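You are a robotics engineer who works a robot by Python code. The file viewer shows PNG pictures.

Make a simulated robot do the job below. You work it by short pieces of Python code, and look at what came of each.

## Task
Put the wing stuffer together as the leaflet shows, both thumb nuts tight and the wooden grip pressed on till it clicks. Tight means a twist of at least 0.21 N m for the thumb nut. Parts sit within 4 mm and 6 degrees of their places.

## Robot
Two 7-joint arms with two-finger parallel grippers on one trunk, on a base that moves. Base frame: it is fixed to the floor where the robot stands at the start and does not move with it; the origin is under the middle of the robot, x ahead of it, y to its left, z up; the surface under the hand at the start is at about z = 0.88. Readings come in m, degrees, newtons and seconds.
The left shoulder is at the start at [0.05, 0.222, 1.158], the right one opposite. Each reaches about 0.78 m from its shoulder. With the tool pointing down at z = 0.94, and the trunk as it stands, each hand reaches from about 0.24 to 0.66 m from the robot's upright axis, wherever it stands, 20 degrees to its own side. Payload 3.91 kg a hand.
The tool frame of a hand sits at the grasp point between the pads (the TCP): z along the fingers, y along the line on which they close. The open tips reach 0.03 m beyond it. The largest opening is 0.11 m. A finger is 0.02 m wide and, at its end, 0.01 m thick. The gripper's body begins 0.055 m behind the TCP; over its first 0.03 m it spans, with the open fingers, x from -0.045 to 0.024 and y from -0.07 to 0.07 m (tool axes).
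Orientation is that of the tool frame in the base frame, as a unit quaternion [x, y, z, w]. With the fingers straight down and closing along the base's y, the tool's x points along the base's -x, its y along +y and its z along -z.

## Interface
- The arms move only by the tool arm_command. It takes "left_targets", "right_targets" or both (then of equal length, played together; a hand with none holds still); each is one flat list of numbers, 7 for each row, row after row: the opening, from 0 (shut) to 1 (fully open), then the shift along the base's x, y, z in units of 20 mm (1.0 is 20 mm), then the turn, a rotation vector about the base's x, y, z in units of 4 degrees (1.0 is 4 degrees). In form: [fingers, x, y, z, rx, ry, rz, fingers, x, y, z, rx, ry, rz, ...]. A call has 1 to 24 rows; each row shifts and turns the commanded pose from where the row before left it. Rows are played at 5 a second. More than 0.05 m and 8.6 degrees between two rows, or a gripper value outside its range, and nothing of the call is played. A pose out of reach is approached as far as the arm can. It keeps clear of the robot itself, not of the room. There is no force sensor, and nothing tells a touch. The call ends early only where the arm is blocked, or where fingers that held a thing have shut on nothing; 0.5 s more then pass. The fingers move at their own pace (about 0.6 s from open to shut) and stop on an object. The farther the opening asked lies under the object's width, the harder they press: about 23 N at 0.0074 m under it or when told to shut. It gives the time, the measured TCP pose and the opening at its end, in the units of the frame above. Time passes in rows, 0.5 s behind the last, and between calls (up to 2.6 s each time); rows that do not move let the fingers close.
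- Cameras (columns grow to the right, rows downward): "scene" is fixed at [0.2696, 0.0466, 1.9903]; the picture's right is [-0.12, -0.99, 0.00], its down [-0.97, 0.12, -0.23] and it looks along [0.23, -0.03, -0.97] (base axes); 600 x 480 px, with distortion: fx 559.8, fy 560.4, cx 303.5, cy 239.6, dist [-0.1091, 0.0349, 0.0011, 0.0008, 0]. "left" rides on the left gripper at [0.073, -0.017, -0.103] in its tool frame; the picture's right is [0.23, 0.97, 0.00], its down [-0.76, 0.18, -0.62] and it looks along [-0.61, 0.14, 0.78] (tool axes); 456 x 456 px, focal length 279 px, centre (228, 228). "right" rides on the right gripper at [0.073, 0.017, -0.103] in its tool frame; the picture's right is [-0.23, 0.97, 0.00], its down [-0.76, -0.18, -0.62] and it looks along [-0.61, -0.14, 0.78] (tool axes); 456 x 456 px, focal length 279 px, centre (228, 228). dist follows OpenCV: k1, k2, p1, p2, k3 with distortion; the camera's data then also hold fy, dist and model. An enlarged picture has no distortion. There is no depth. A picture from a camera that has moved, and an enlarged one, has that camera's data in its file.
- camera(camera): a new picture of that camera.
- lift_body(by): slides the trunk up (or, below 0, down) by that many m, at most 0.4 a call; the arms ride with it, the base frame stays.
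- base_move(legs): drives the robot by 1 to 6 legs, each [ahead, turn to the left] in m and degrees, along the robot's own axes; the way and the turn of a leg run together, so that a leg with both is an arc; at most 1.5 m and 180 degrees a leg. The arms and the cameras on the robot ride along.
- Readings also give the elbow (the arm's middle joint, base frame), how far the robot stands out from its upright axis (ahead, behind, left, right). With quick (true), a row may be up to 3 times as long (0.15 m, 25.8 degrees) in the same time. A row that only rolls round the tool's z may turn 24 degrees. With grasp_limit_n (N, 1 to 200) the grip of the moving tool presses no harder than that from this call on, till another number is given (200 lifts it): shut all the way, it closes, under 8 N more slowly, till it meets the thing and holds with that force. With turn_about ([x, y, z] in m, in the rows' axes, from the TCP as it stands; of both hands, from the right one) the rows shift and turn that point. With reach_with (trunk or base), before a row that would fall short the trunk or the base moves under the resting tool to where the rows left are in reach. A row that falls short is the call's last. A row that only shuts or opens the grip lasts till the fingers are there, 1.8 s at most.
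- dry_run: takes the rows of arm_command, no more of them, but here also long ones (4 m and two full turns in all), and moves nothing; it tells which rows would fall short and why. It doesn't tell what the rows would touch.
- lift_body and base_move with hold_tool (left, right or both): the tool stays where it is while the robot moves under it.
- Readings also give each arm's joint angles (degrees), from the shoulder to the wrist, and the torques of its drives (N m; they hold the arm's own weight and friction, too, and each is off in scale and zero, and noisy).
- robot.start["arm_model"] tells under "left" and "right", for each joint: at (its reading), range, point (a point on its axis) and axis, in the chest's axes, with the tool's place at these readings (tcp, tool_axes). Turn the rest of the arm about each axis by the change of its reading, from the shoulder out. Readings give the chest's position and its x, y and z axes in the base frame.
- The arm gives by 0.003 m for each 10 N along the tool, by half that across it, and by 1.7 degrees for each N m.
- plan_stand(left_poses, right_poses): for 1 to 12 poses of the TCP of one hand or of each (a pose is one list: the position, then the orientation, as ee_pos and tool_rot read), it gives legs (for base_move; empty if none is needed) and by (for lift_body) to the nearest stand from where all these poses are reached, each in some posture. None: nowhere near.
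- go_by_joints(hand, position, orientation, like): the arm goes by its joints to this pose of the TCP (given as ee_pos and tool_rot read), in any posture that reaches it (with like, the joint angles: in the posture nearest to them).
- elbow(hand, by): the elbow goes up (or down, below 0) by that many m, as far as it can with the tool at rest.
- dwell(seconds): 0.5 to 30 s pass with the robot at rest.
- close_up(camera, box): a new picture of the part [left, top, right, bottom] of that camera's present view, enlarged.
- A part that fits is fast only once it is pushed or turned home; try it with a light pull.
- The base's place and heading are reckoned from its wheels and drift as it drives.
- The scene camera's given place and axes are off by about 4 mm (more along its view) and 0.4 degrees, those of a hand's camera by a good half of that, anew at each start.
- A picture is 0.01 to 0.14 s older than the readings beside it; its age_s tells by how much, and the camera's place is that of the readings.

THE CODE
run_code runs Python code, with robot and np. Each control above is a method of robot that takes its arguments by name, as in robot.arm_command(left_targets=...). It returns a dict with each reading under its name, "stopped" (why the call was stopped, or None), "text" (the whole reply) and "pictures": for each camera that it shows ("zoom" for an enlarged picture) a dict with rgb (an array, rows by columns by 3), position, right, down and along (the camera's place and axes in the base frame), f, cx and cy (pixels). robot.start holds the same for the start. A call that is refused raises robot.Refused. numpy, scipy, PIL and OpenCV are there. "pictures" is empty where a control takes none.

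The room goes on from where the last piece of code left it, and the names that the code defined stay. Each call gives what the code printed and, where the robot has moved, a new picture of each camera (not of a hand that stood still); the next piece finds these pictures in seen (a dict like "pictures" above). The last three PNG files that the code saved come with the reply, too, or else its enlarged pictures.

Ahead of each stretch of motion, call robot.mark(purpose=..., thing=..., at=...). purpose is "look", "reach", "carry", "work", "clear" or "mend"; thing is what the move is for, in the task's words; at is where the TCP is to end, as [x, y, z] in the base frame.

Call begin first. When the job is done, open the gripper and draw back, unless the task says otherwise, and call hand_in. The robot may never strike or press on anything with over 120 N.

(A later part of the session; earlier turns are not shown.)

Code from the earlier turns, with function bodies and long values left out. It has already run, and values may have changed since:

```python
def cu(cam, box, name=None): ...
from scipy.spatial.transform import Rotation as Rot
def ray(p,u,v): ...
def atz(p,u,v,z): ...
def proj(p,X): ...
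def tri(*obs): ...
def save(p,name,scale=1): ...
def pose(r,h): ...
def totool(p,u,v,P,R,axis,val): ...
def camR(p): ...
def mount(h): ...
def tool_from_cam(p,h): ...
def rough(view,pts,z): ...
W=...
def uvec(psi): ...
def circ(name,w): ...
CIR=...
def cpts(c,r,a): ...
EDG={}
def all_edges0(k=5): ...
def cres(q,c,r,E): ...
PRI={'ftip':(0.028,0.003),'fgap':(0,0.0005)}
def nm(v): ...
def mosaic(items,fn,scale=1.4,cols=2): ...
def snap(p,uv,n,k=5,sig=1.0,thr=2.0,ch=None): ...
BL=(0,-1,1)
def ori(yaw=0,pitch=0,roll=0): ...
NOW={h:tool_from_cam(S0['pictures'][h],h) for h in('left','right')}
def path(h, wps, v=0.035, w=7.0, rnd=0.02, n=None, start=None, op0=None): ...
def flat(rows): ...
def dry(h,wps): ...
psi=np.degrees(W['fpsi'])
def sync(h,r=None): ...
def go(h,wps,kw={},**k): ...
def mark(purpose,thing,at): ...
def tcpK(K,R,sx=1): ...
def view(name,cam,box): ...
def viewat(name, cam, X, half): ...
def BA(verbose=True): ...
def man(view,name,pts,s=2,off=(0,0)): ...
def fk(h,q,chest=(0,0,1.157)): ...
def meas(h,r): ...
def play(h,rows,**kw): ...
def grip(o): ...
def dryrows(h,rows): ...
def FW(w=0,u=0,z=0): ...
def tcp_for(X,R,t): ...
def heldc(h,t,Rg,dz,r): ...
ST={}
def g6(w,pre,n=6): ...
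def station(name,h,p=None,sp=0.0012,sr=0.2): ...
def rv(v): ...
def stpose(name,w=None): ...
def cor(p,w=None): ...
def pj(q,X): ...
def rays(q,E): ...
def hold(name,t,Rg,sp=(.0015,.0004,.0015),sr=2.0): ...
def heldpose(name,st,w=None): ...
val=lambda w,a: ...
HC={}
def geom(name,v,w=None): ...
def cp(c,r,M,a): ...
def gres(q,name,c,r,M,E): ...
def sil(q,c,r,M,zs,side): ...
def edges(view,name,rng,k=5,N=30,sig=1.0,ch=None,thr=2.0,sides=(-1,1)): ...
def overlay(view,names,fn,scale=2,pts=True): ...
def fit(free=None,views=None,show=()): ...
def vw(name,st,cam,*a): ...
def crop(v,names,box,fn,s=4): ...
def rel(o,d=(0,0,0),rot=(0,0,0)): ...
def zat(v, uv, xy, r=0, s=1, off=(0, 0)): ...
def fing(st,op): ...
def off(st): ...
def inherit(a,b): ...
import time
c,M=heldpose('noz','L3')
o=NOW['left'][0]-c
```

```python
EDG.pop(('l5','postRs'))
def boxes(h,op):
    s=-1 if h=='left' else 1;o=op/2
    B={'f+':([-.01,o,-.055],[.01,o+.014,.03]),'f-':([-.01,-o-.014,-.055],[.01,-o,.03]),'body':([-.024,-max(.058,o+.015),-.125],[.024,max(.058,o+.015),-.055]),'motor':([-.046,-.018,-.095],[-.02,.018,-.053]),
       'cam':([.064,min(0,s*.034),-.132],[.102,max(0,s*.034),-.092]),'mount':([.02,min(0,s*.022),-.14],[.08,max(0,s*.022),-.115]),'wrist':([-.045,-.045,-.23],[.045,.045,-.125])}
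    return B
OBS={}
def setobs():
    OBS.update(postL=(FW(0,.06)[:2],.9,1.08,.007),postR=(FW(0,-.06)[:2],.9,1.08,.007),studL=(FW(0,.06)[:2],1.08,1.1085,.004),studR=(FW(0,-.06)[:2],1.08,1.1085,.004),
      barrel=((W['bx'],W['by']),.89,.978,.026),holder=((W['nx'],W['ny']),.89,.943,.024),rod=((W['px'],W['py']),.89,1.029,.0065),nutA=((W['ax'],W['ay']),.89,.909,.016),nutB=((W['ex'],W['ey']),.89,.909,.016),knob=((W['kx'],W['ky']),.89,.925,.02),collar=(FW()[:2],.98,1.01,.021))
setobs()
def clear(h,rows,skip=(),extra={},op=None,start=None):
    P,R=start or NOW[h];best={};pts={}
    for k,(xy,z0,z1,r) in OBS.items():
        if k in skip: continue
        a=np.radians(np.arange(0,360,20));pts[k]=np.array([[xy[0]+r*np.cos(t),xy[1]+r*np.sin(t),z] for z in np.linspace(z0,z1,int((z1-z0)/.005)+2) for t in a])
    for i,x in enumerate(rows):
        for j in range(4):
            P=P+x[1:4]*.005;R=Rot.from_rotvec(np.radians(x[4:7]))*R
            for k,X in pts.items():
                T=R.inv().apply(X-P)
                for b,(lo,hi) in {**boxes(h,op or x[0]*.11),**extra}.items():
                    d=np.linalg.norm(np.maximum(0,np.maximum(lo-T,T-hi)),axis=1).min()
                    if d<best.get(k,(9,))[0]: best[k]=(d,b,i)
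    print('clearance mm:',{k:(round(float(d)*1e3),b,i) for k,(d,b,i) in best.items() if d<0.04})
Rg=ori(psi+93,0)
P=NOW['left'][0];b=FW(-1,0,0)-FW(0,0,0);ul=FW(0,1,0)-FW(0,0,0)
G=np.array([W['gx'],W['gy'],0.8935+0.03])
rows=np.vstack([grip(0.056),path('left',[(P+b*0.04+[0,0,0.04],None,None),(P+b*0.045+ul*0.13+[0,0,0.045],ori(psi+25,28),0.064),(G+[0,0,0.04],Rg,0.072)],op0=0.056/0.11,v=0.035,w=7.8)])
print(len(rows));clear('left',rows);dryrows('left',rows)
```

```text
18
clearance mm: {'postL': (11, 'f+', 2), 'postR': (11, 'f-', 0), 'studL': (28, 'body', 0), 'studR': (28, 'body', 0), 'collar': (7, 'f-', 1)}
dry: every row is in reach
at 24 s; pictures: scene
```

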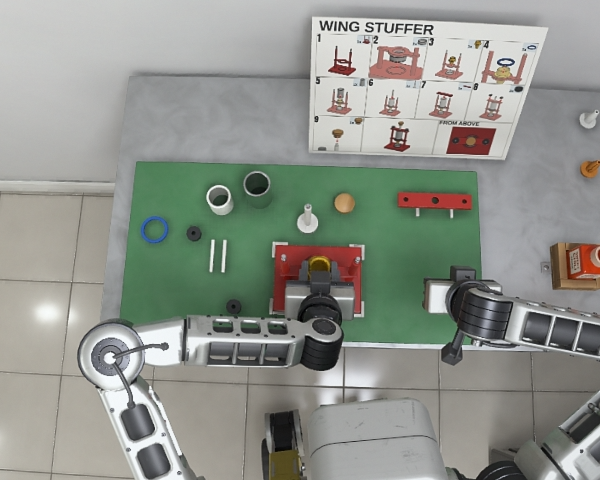

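```python
mark('clear','nozzle',NOW['left'][0]+b*0.04+[0,0,0.04])
r=play('left',rows[:1])
mark('reach','gasket',G)
r=play('left',rows[1:])
station('L6','left');vw('l6','L6','left',[W['gx'],W['gy'],0.896],0.04);vw('l6n','L6','left',[W['ax'],W['ay'],0.905],0.03);vw('sl6','L6','scene',FW(0,0,1.0),0.06)
W.update(mx=W['fx'],my=W['fy'],mz=0.9865+W['nz']-W['nzf0'],mzf=0.9865+W['nzf']-W['nzf0'],mzt=0.9865+W['nzt']-W['nzf0'])
CIR.update(M_i=('m','mz','nri'),M_o=('m','mz','nro'),M_f=('m','mzf','nrf'),M_t=('m','mzt','nrt'))
mosaic([('l6',['gas_o','gas_i','gas_o0','gas_i0']),('l6n',['nutA']),('sl6',['M_i','M_f','studL','studR'])],'m1.png',2);time.sleep(1)
```

```text
left rows 1 t 24.8 stopped None 
 pos [0.4334 0.0002 1.0241] meas-cmd mm [-0.6 -0.1 -0.1] deg [-0.12 -0.09 -0.14] open 0.0557 
 q [106.3, 18.8, -103.3, 119.9, -123.3, 78.7, -80.9] tau [11.73, 0.02, 5.59, -1.06, -0.81, 0.17, -0.01] elbow [0.3298, 0.2981, 1.2336] chest z 1.1582
left rows 17 t 28.6 stopped None 
 pos [0.5887 0.316  0.9626] meas-cmd mm [-0.   1.5 -0.9] deg [-0.03 -0.1   0.01] open 0.0725 
 q [93.6, 34.6, -99.5, 50.8, -83.0, 86.0, -80.1] tau [16.11, -0.63, 4.24, -0.48, -0.23, -0.07, -0.04] elbow [0.3065, 0.3744, 1.1726] chest z 1.1587
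at 29 s; pictures: scene, left
```

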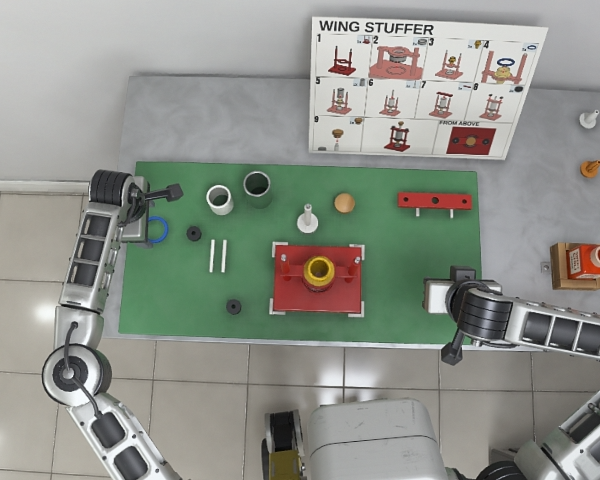

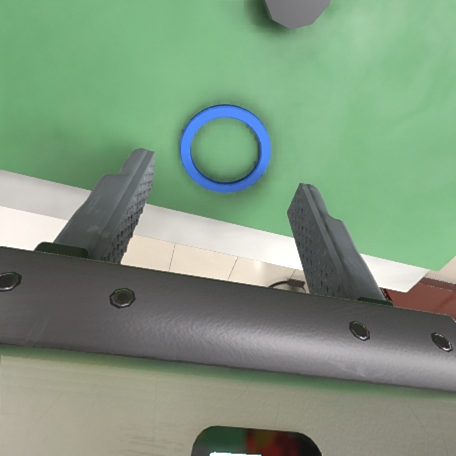

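View /workdir/runs/start0/m1.png

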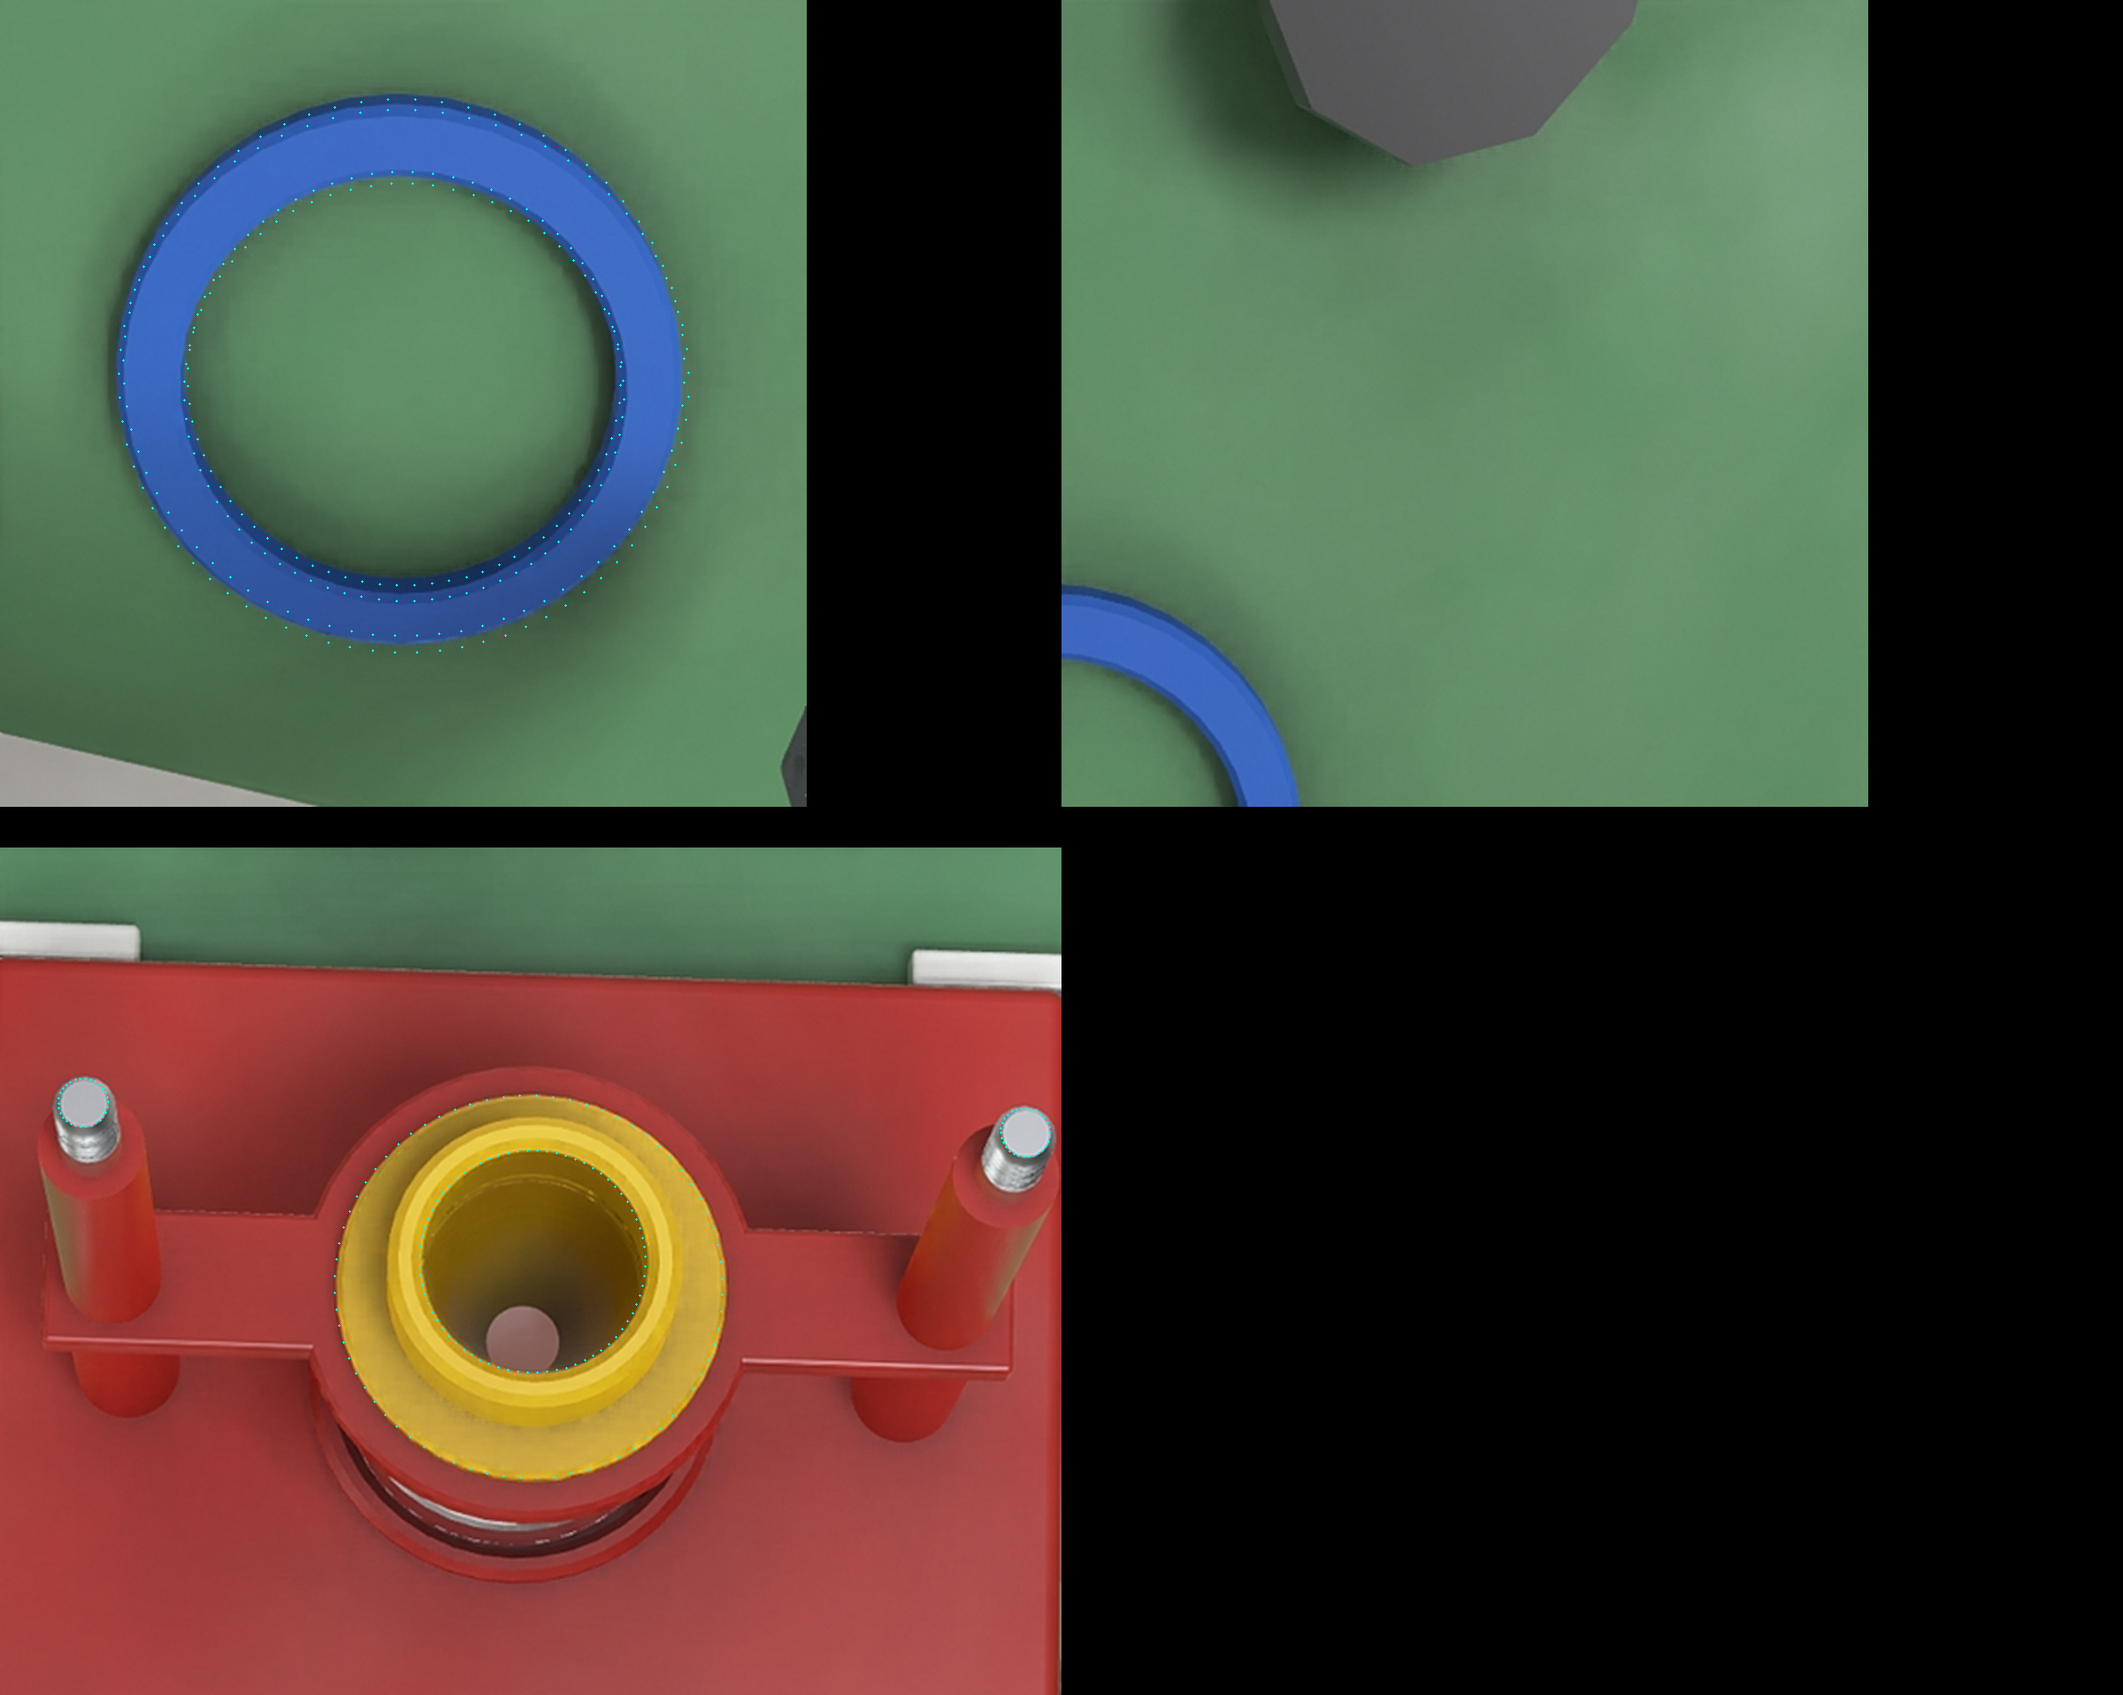

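```python
def gas_edges(v,k):
    edges(v,'gas_o',(-80,80),k,ch=BL);edges(v,'gas_i',(100,260),k,ch=BL);edges(v,'gas_o0',(125,235),k,15,ch=BL);edges(v,'gas_i0',(-60,60),k,15,ch=BL)
gas_edges('l6',8);edges('sl6','M_i',(0,350),3);edges('sl6','M_f',(-90,90),3)
fit(None,None,['gx','gy','gz','zm','gro','gri','mx','my','fx','fy','ftip','mz','mzf']) if False else None
PRI['mz']=(W['mz'],0.0005);PRI['mzf']=(W['mzf'],0.0005)
fit(['st_L6_*','gx','gy','gz','zm','gro','gri','mx','my'],None,['gx','gy','gz','zm','gro','gri','mx','my'])
o=off('L6');print(o)
G=np.array([W['gx'],W['gy'],W['zm']+0.0003+W['ftip']])
r=go('left',[(G+o,None,0.068)],v=0.012)
station('L7','left');vw('l7','L7','left',[W['gx'],W['gy'],0.896],0.048);inherit('L7','L6')
for k in(9,3): gas_edges('l7',k);fit(['st_L7_*'],['L7'],None if k>3 else ())
P,R=stpose('L7');print('true-wanted',P-G)
overlay('l7',['gas_o',fing('L7',r['left_opening'])],'a.png',2)
```

```text
zm=0.8938(0.1) gx=0.5887(0.1) gy=0.3145(0.1) gz=0.8972(0.2) gro=0.0280(0.0) gri=0.0216(0.0) mx=0.4467(0.1) my=-0.0023(0.1)
st_L6_ [-0.5 -0.   1.8] [-0.09 -0.03 -0.  ] sd [0.2 0.2 0.3]
{('l_frame', 'shelf_i'): 1.1, ('r1_k', 'knob0'): 1.9, ('r2', 'dish_o'): 2.1, ('r2', 'dish_0'): 1.8, ('r3', 'postL0'): 1.1, ('l1', 'noz_f0'): 1.1, ('fc', 's1', 9): 1.0}
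[ 0.001  -0.0014  0.0003]
left rows 5 t 29.8 stopped None 
 pos [0.5886 0.3135 0.9231] meas-cmd mm [-1.1  0.5 -1.4] deg [ 0.12 -0.13 -0.15] open 0.0698 
 q [89.6, 33.9, -99.9, 50.2, -83.9, 81.8, -80.1] tau [15.99, -0.08, 4.33, -0.59, -0.19, -0.07, 0.1] elbow [0.3072, 0.3745, 1.1525] chest z 1.1587

st_L7_ [-0.1  0.3  1.2] [-0.09 -0.05  0.  ] sd [0.1 0.1 0.2]
{}
true-wanted [-0.0001 -0.0003  0.0001]
at 30 s; pictures: scene, left, a.png
```

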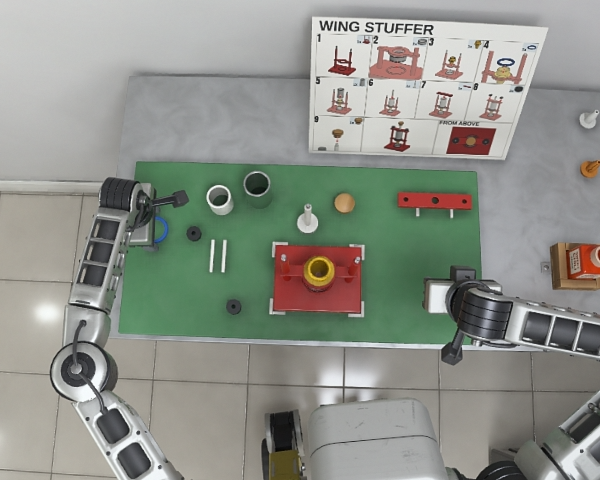

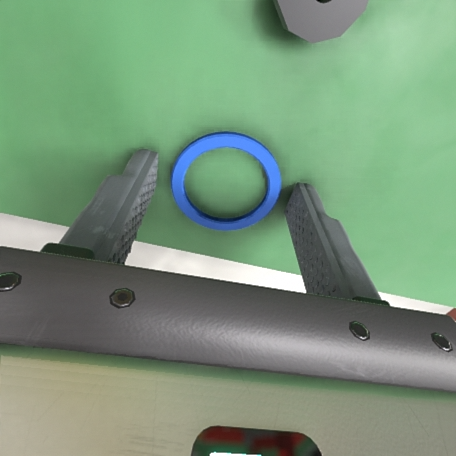

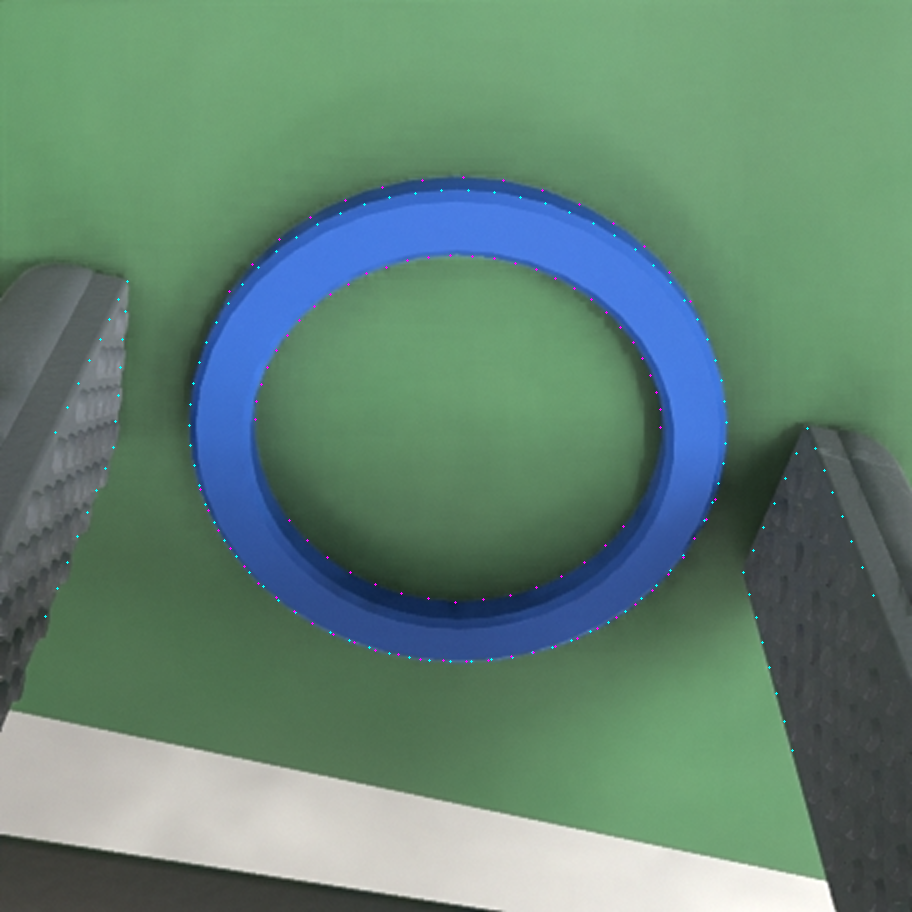

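```python
r=play('left',grip(0.045),grasp_limit_n=10)
assert 0.052<r['left_opening']<0.059
P,R=stpose('L7');G0=np.array([W['gx'],W['gy'],W['zm']]);gas_t=R.T@(G0-P);oG=NOW['left'][0]-G0
Mc=lambda z:np.array([W['mx'],W['my'],z])
mark('carry','gasket',Mc(0.991)+oG)
rows=path('left',[(G0+oG+[-0.005,-0.008,0.05],None,None),(FW(0.008,0.105,1.135)+oG,None,None),(Mc(1.13)+oG,None,None),(Mc(1.02)+oG,None,None)],v=0.032,rnd=0.018)
clear('left',rows,extra={'ring':([-.028,-.028,.025],[.028,.028,.032])},op=0.056);dryrows('left',rows)
```

```text
left rows 1 t 31.0 stopped None 
 pos [0.5891 0.3135 0.9232] meas-cmd mm [-0.6  0.5 -1.3] deg [ 0.12 -0.14 -0.15] open 0.055 
 q [89.5, 33.8, -99.9, 49.9, -83.9, 81.9, -80.2] tau [16.17, -0.46, 4.58, -0.49, -0.12, 0.04, 0.0] elbow [0.3077, 0.3707, 1.151] chest z 1.1587
clearance mm: {'postL': (25, 'motor', 19), 'postR': (23, 'ring', 17), 'studL': (12, 'motor', 19), 'studR': (26, 'ring', 16), 'nutA': (35, 'ring', 1), 'collar': (9, 'ring', 19)}
dry: every row is in reach
at 31 s; pictures: scene, left
```

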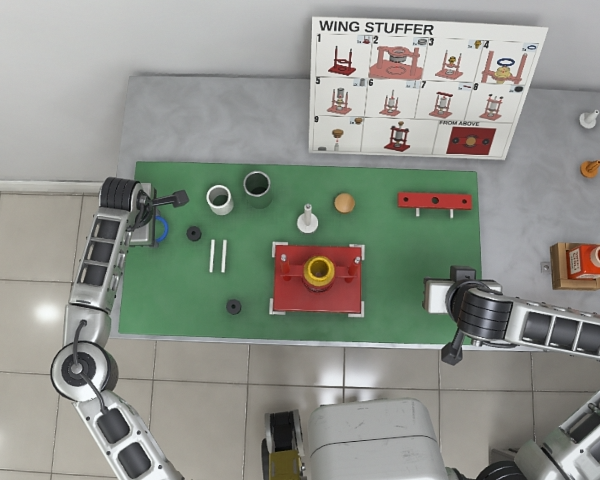

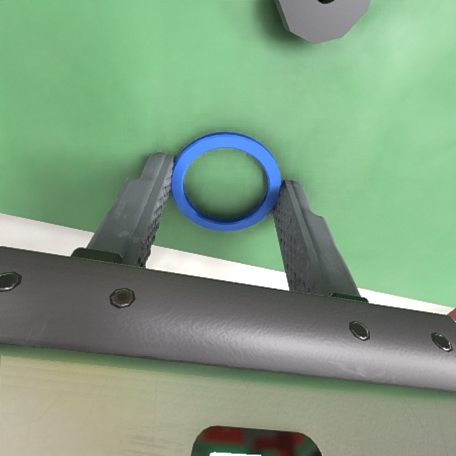

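```python
r=play('left',rows[:1])
station('L8','left');inherit('L8','L7');hold('gas',gas_t*[1,0,1],Rg,sr=4)
HC.update(Hg_o=('gas',W['gz']-W['zm'],'gro'),Hg_i=('gas',W['gz']-W['zm'],'gri'),Hg_o0=('gas',0.,'gro'),Hg_i0=('gas',0.,'gri'))
vw('l8','L8','left',[150,105,305,260])
def hgas(v,k):
    edges(v,'Hg_o',(-50,50),k,ch=BL);edges(v,'Hg_i',(100,260),k,ch=BL);edges(v,'Hg_o0',(125,235),k,15,ch=BL);edges(v,'Hg_i0',(-60,60),k,15,ch=BL)
for k in(8,3): hgas('l8',k);fit(['h_gas*'],['L8'],None if k>3 else ())
d=g6(W,'h_gas')
if r['left_opening']>0.053 and abs(d[2]-gas_t[2])<0.0012 and np.abs(np.degrees(d[3:5])).max()<3:
    rows=path('left',[(G0+oG+[-0.005,-0.008,0.05],None,None),(FW(0.008,0.105,1.135)+oG,None,None),(Mc(1.13)+oG,None,None),(Mc(1.02)+oG,None,None)],v=0.032,rnd=0.018)
    r=play('left',rows)
    station('L9','left');vw('l9','L9','left',[130,60,330,260]);vw('l9w','L9','left',[40,0,416,376])
    overlay('l9',['Hg_o','M_i','M_f','shelf_o'],'a.png',2.5)
else: overlay('l8',['Hg_o'],'a.png')
```

```text
left rows 1 t 31.7 stopped None 
 pos [0.5878 0.3119 0.9372] meas-cmd mm [-0.6  0.9 -0. ] deg [ 0.09 -0.18 -0.11] open 0.0548 
 q [90.9, 34.2, -99.6, 51.1, -83.9, 83.2, -79.4] tau [15.74, -1.41, 4.52, -0.77, -0.01, 0.1, -0.02] elbow [0.3049, 0.3747, 1.1578] chest z 1.1587

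h_gas [-0.4 -0.1 29.7] [ 0.49 -0.02  0.  ] sd [0.2 0.1 0.3]
{}
left rows 19 t 35.7 stopped None 
 pos [ 0.4485 -0.0039  1.049 ] meas-cmd mm [ 0.8 -0.2 -1.6] deg [ 0.07 -0.18 -0.01] open 0.0548 
 q [105.6, 11.4, -95.4, 83.2, -74.8, 89.7, -24.9] tau [14.32, 0.55, 5.81, -1.32, -0.24, -0.03, 0.03] elbow [0.3364, 0.2631, 1.2358] chest z 1.1575
at 36 s; pictures: scene, left, a.png
```

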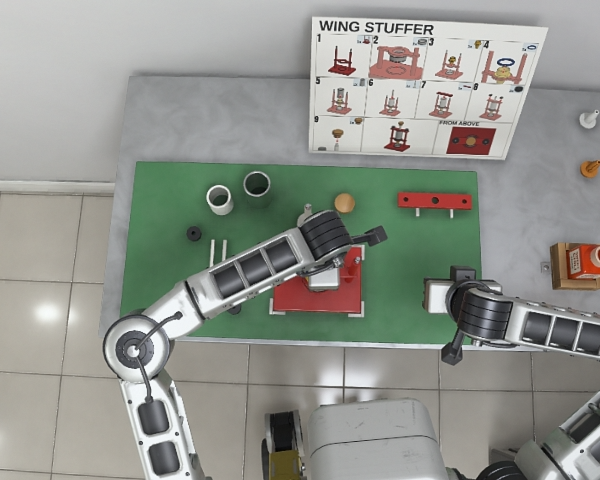

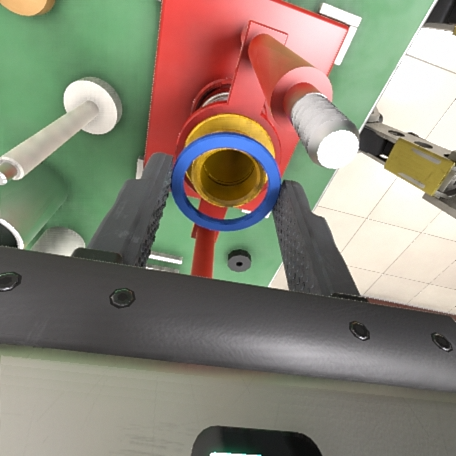

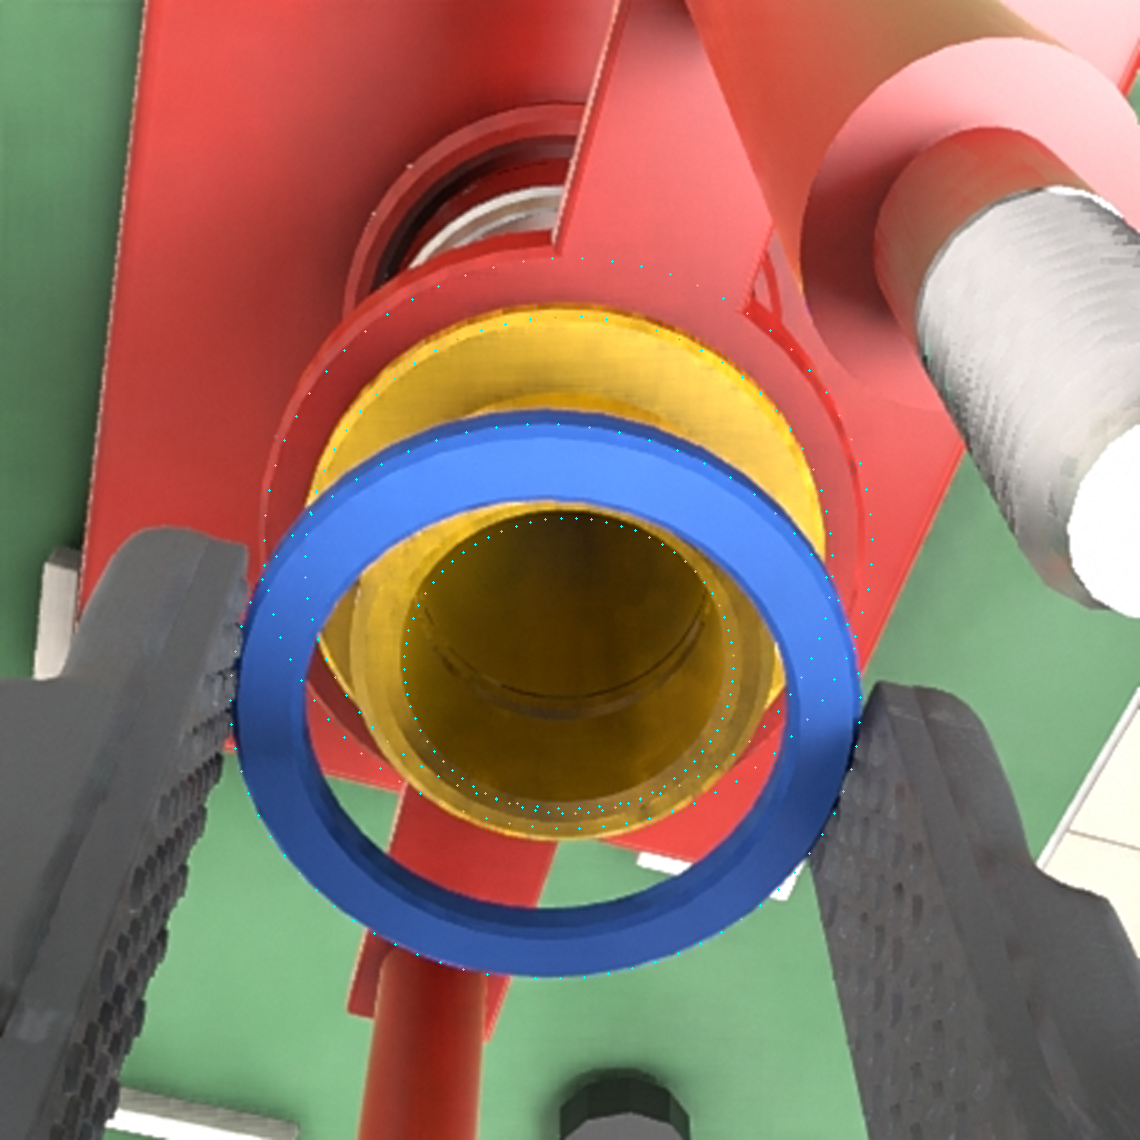

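```python
vw('l9s','L9','left',[250,45,390,185]);vw('l9p','L9','left',[0,60,140,200]);vw('l9n','L9','left',[200,220,280,300])
W.update(zp=1.079)
for k in(8,3):
    edges('l9','M_i',(0,350),k);edges('l9','M_o',(-45,45),k);hgas('l9',3)
    edges('l9p','disc',[(50,310)],k);edges('l9n','nutB',(0,350),k)
    if k==3: edges('l9s','studR',(0,350),12)
    fit(['st_L9_*','h_gas*'],['L9','L8'],None)
edges('l9s','studR',(0,350),4);edges('l9s','postR',(95,230),6)
fit(['st_L9_*','h_gas*','zp','rt','zt'],['L9','L8'],['zp','rt','zt'])
c,M=heldpose('gas','L9');print(c,M[:,2],Mc(W['mzt']))
mosaic([nm('l9'),nm('l9s'),('l9p',['disc','psh','ptip']),nm('l9n')],'a.png',1.8)
```

```text
zp=1.0772(0.5) zt=1.1077(0.3) rt=0.0032(0.0)
h_gas [-0.4 -0.1 29.9] [ 0.69 -0.06  0.  ] sd [0.1 0.  0.3]
st_L9_ [-0.4 -0.5  2.9] [ 0.06  0.13 -0.1 ] sd [0.1 0.1 0.1]
{}
[ 0.4485 -0.0039  1.0214] [-0.0022 -0.0133  0.9999] [ 0.4467 -0.0023  1.0103]
at 36 s; pictures: a.png
```

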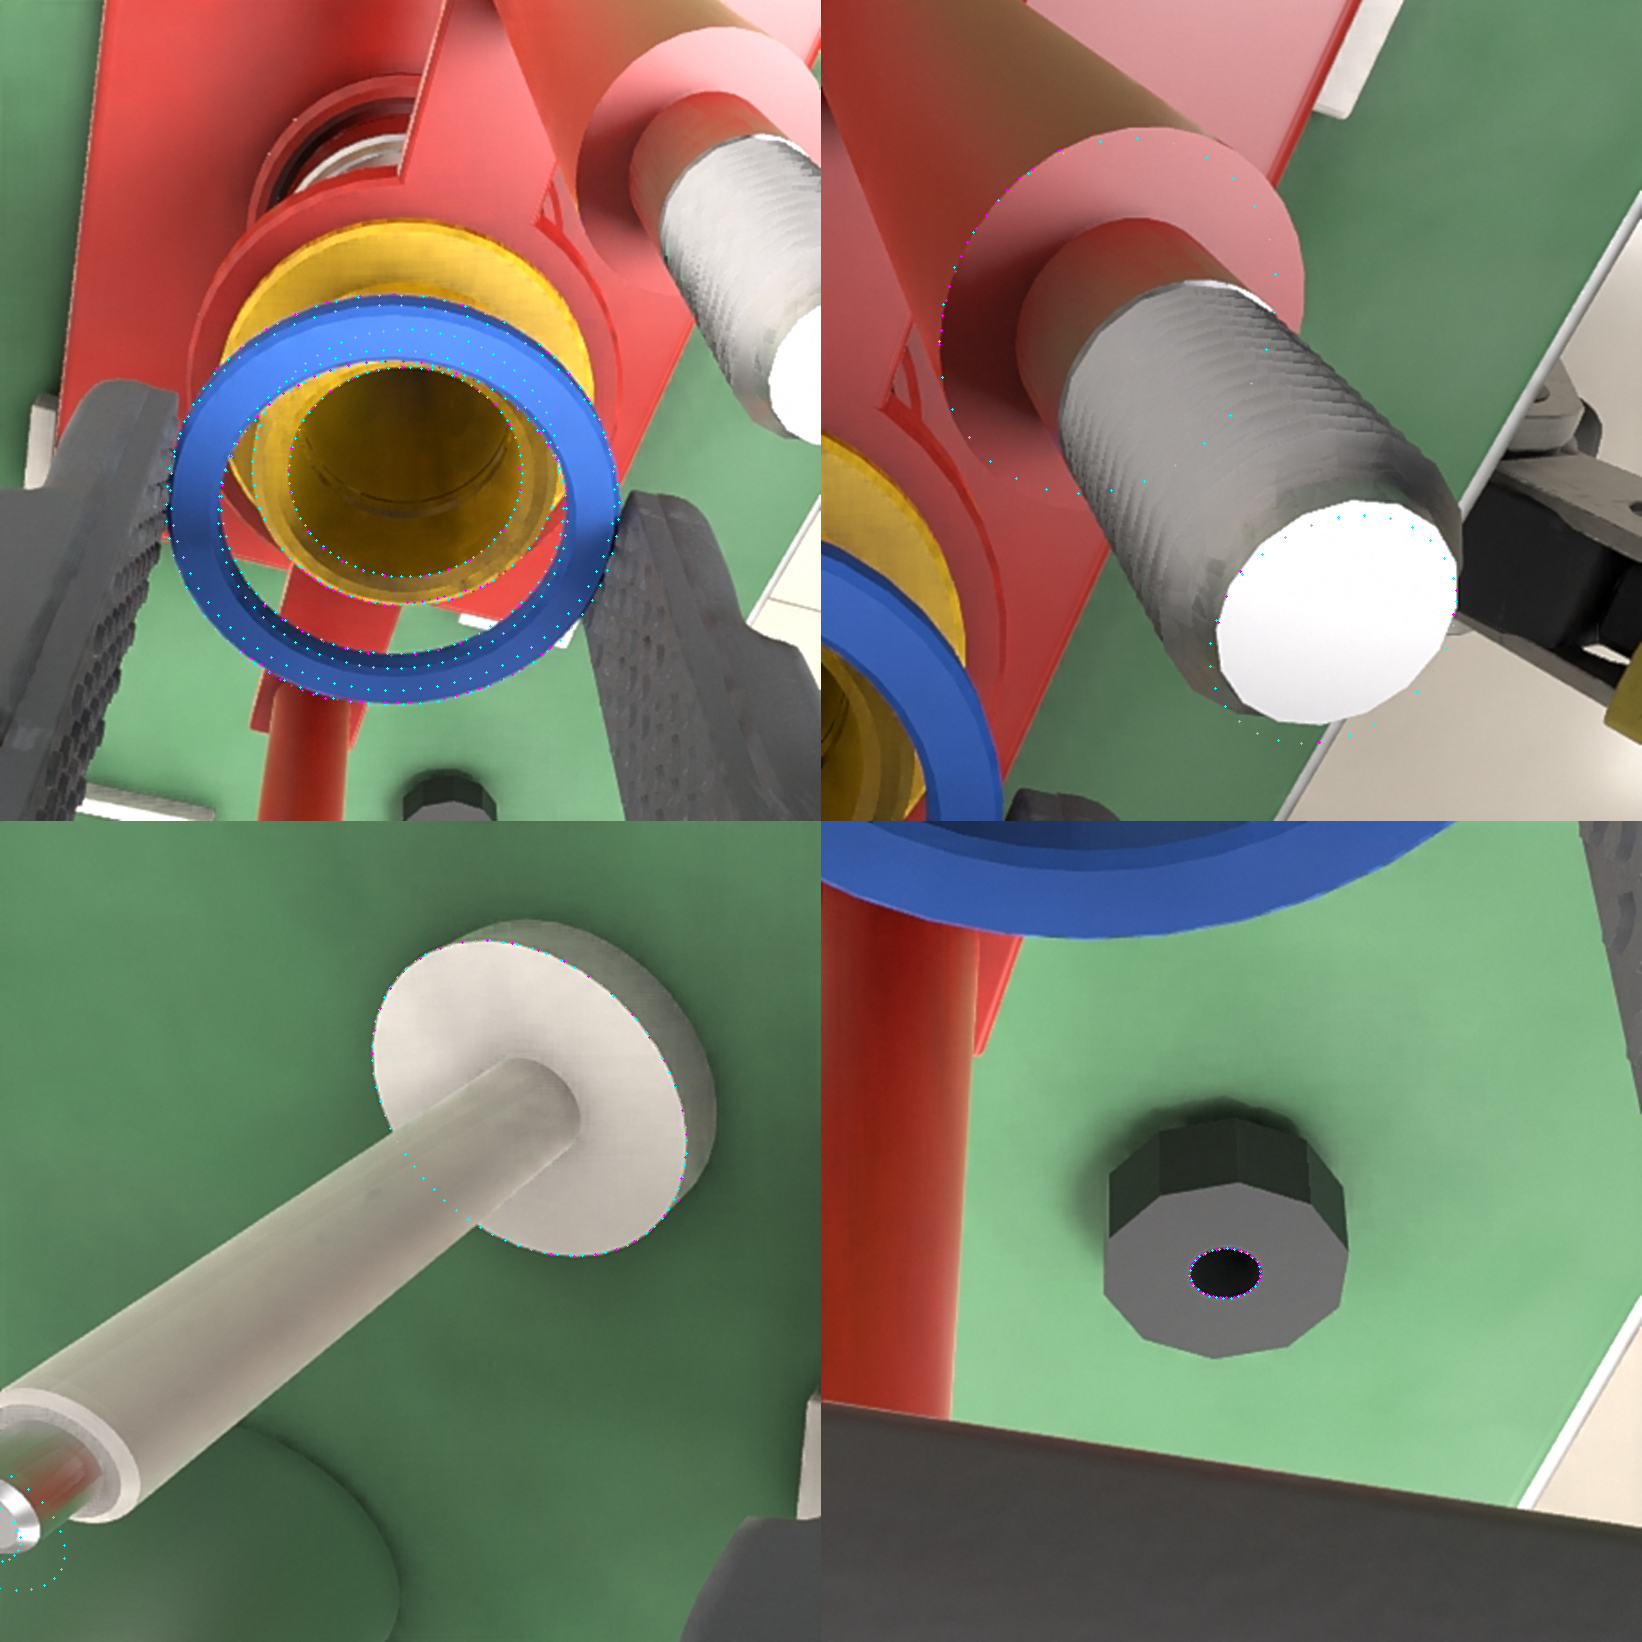

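```python
man('l9s','studR',[(1217,635),(1238,575),(1290,521),(1362,500),(1428,520),(1458,583),(1440,645),(1385,703),(1312,724),(1243,700)],1.8,(821,0))
man('l9s','postR',[(940,340),(965,243),(1040,163),(1155,127),(1250,160),(1300,250)],1.8,(821,0))
fit(['st_L9_*','h_gas*','zp','rt','zt'],['L9','L8'],None)
edges('l9s','studR',(0,350),4);edges('l9s','postR',(95,265),5)
fit(None,None,['fx','fy','fpsi','fa','zp','rp','rt','zt','mx','my','mz','zs','zm','ftip','px','py','ex','ey','az','nro','gri'])
c,M=heldpose('gas','L9');print(c,M[:,2],Mc(W['mzt']))
```

```text
zm=0.8927(0.5) fx=0.4469(0.5) fy=-0.0019(0.4) fpsi=-0.1577(1.6) fa=0.0601(0.1) zs=0.9849(0.4) zp=1.0791(0.7) rp=0.0068(0.0) zt=1.1080(0.4) rt=0.0031(0.0) nro=0.0209(0.1) gri=0.0217(0.0) px=0.5607(0.5) py=0.0035(0.4) az=0.9077(0.5) ex=0.4119(0.5) ey=0.1677(0.4) ftip=0.0304(0.6) mx=0.4468(0.5) my=-0.0022(0.4) mz=1.0082(0.4)
cal_left [ 0.9 -1.7  5.7] [ 0.13 -0.02  0.03] sd [0.3 0.4 0.5]
cal_right [ 0.7 -2.3  0.8] [ 0.01 -0.11  0.26] sd [0.4 0.5 0.5]
cal_scene [-2.5 -0.4 -0. ] [0.14 0.06 0.07] sd [0.7 0.7 1.6]
h_dish [12.6 -0.3 35.6] [-0.07 -0.07 -0.  ] sd [0.3 0.2 0.6]
h_gas [-0.4 -0.1 30.1] [ 0.46 -0.06 -0.  ] sd [0.2 0.1 0.6]
h_noz [14.5 -0.1 36.3] [ 0.13 -0.13  0.  ] sd [0.1 0.1 0.6]
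st_L0_ [ 0.6  0.5 -0.6] [-0.01  0.05 -0.01] sd [0.7 0.5 0.7]
st_L1_ [ 1.  -0.1 -0.2] [0.05 0.04 0.1 ] sd [0.6 0.5 0.5]
st_L2_ [-0.3  0.2  0.3] [-0.04 -0.47  0.  ] sd [0.6 0.5 0.4]
st_L3_ [-1.6  1.1 -2.3] [-0.01  0.07  0.07] sd [0.5 0.4 0.6]
st_L4_ [-0.5 -0.4 -1.7] [ 0.   -0.02 -0.01] sd [0.5 0.4 0.5]
st_L5_ [ 0.7  0.1 -2.1] [-0.01 -0.01  0.01] sd [0.5 0.4 0.6]
st_L6_ [-0.2  0.1  1.2] [-0.04 -0.03 -0.  ] sd [0.6 0.6 0.6]
st_L7_ [0.2 0.4 0.7] [-0.07 -0.04 -0.  ] sd [0.6 0.6 0.6]
st_L8_ [-0.  0.  0.] [-0. -0.  0.] sd [1.2 1.2 1.2]
st_L9_ [-0.4 -0.1  2.9] [-0.04  0.09 -0.14] sd [0.5 0.4 0.5]
st_R0_ [-0.1 -0.2 -0.6] [0.08 0.01 0.01] sd [0.6 0.6 0.6]
st_R1_ [ 0.5 -0.2 -0.1] [ 0.09  0.08 -0.07] sd [0.6 0.6 0.5]
st_R2_ [ 1.4 -0.3  0.5] [-0.21 -0.05 -0.21] sd [0.9 0.7 0.5]
st_R3_ [-1.9 -1.2 -0.1] [ 0.12 -0.12  0.1 ] sd [0.5 0.4 0.5]
st_R4_ [-0. -0.  0.] [ 0. -0.  0.] sd [1.2 1.2 1.2]
{('s_frame', 'studL'): 1.0, ('l_frame', 'shelf_i'): 1.1, ('r1_k', 'knob0'): 2.0, ('r2', 'dish_o'): 2.0, ('r2', 'dish_0'): 1.7, ('r3', 'postL0'): 1.0, ('l1', 'noz_f0'): 1.1, ('fc', 's1', 9): 1.0}
[ 0.4485 -0.0036  1.0212] [-0.003  -0.0074  1.    ] [ 0.4468 -0.0022  1.0103]
at 36 s; pictures: none, as the robot has not moved
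```

```python
def locate(st,prev,h,views,fn,free=(),ks=(8,3),also=()):
    station(st,h);inherit(st,prev)
    for name,a in views.items(): vw(name,st,*a)
    for k in ks: fn(k);fit(['st_%s_*'%st]+list(free),[st]+list(also),None if k!=ks[-1] else ())
d=Mc(1.0125)-c
r=play('left',[rel(0.045,[d[0]*.7,d[1]*.7,d[2]*.45]),rel(0.045,[d[0]*.3,d[1]*.3,d[2]*.55])])
def f(k):
    edges('l10','M_i',(0,350),k);edges('l10','M_f',(140,220),min(k,3),12);edges('l10p','disc',[(50,310)],k)
locate('L10','L9','left',{'l10':('left',[130,60,330,260]),'l10p':('left',[0,50,140,190])},f)
c,M=heldpose('gas','L10');print(c,Mc(W['mzt']))
overlay('l10',['Hg_o','Hg_i','M_i','M_o'],'a.png',2)
```

```text
left rows 2 t 36.6 stopped None 
 pos [ 0.4463 -0.002   1.042 ] meas-cmd mm [0.4 0.3 0.1] deg [ 0.07 -0.21 -0.13] open 0.0548 
 q [104.9, 12.0, -95.8, 84.4, -75.5, 88.9, -24.4] tau [13.83, 0.15, 5.54, -1.55, -0.22, -0.09, -0.03] elbow [0.3371, 0.2671, 1.2334] chest z 1.1575

st_L10_ [-0.2  0.8 -0.3] [-0.24 -0.06 -0.47] sd [0.2 0.3 0.5]
{('l10', 'M_i'): 1.8}
[ 0.4459 -0.0005  1.0116] [ 0.4468 -0.0022  1.0103]
at 37 s; pictures: scene, left, a.png
```

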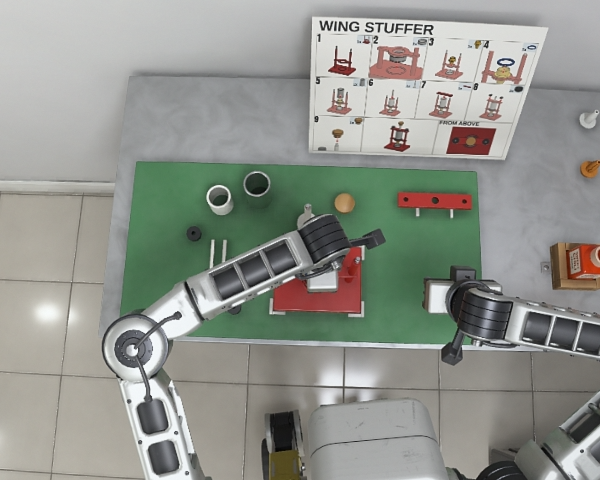

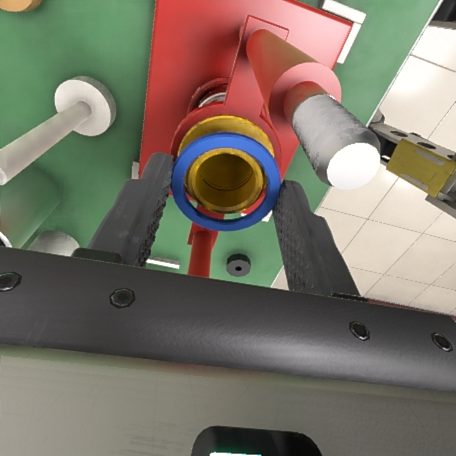

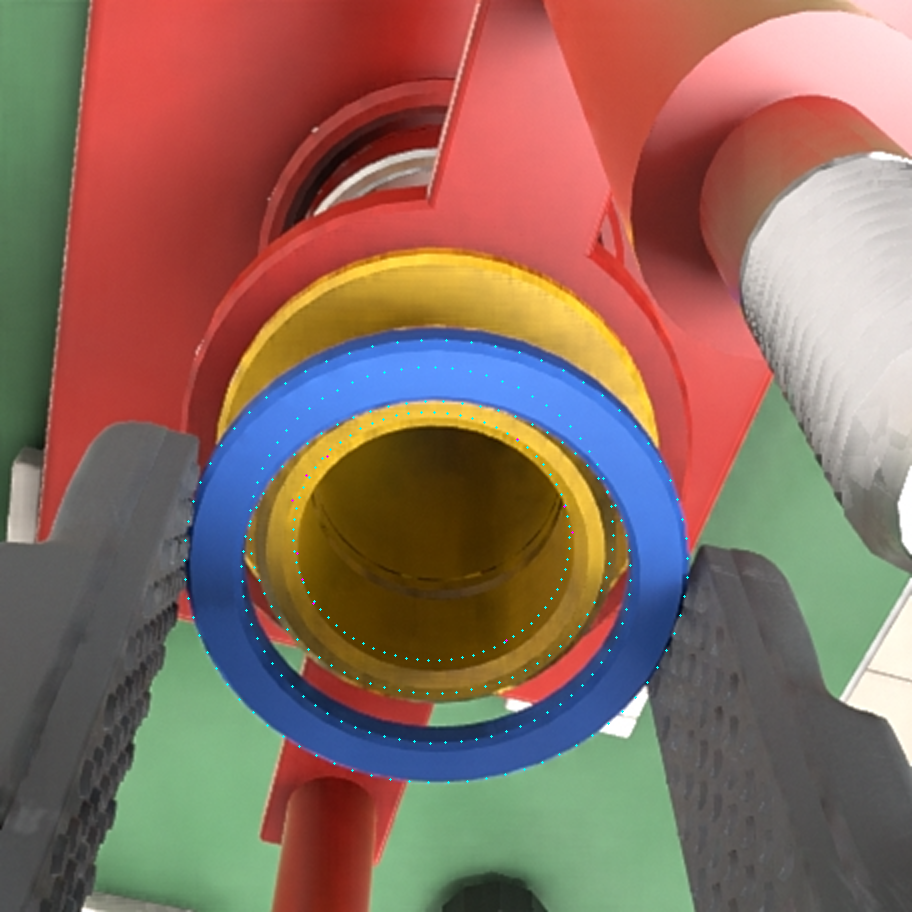

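```python
STC={'L9':(NOW['left'][0]-d,NOW['left'][1]),'L10':NOW['left']}
_station=station
def station(name,h,p=None,sp=0.0016,sr=0.18):
    _station(name,h,p,sp,sr);STC[name]=NOW[h]
def setst(a,P,R):
    h,P0,R0_=ST[a];x=np.r_[P-P0,(Rot.from_matrix(R)*R0_.inv()).as_rotvec()]
    for i in range(6): W['st_%s_%d'%(a,i)]=x[i]
def inherit(a,b):
    P,R=stpose(b);setst(a,P+STC[a][0]-STC[b][0],(STC[a][1]*STC[b][1].inv()).as_matrix()@R)
inherit('L10','L9');vw('l10s','L10','left',[250,45,410,205]);vw('l10n','L10','left',[200,220,280,300])
for k in(8,5,3):
    f(k);edges('l10n','nutB',(0,350),k);edges('l10s','studR',(0,350),k*3,thr=8);edges('l10s','postR',(110,265),k*2);hgas('l10',3)
    fit(['st_L10_*'],['L10'],None if k>3 else ())
c,M=heldpose('gas','L10');print(c,Mc(W['mzt']))
mosaic([nm('l10'),nm('l10s')],'a.png',2)
```

```text
st_L10_ [ 0.4 -0.4 -1.1] [ 0.03  0.05 -0.04] sd [0.  0.  0.1]
{('l10', 'M_f'): 1.2}
[ 0.4465 -0.0015  1.0109] [ 0.4468 -0.0022  1.0103]
at 37 s; pictures: a.png
```

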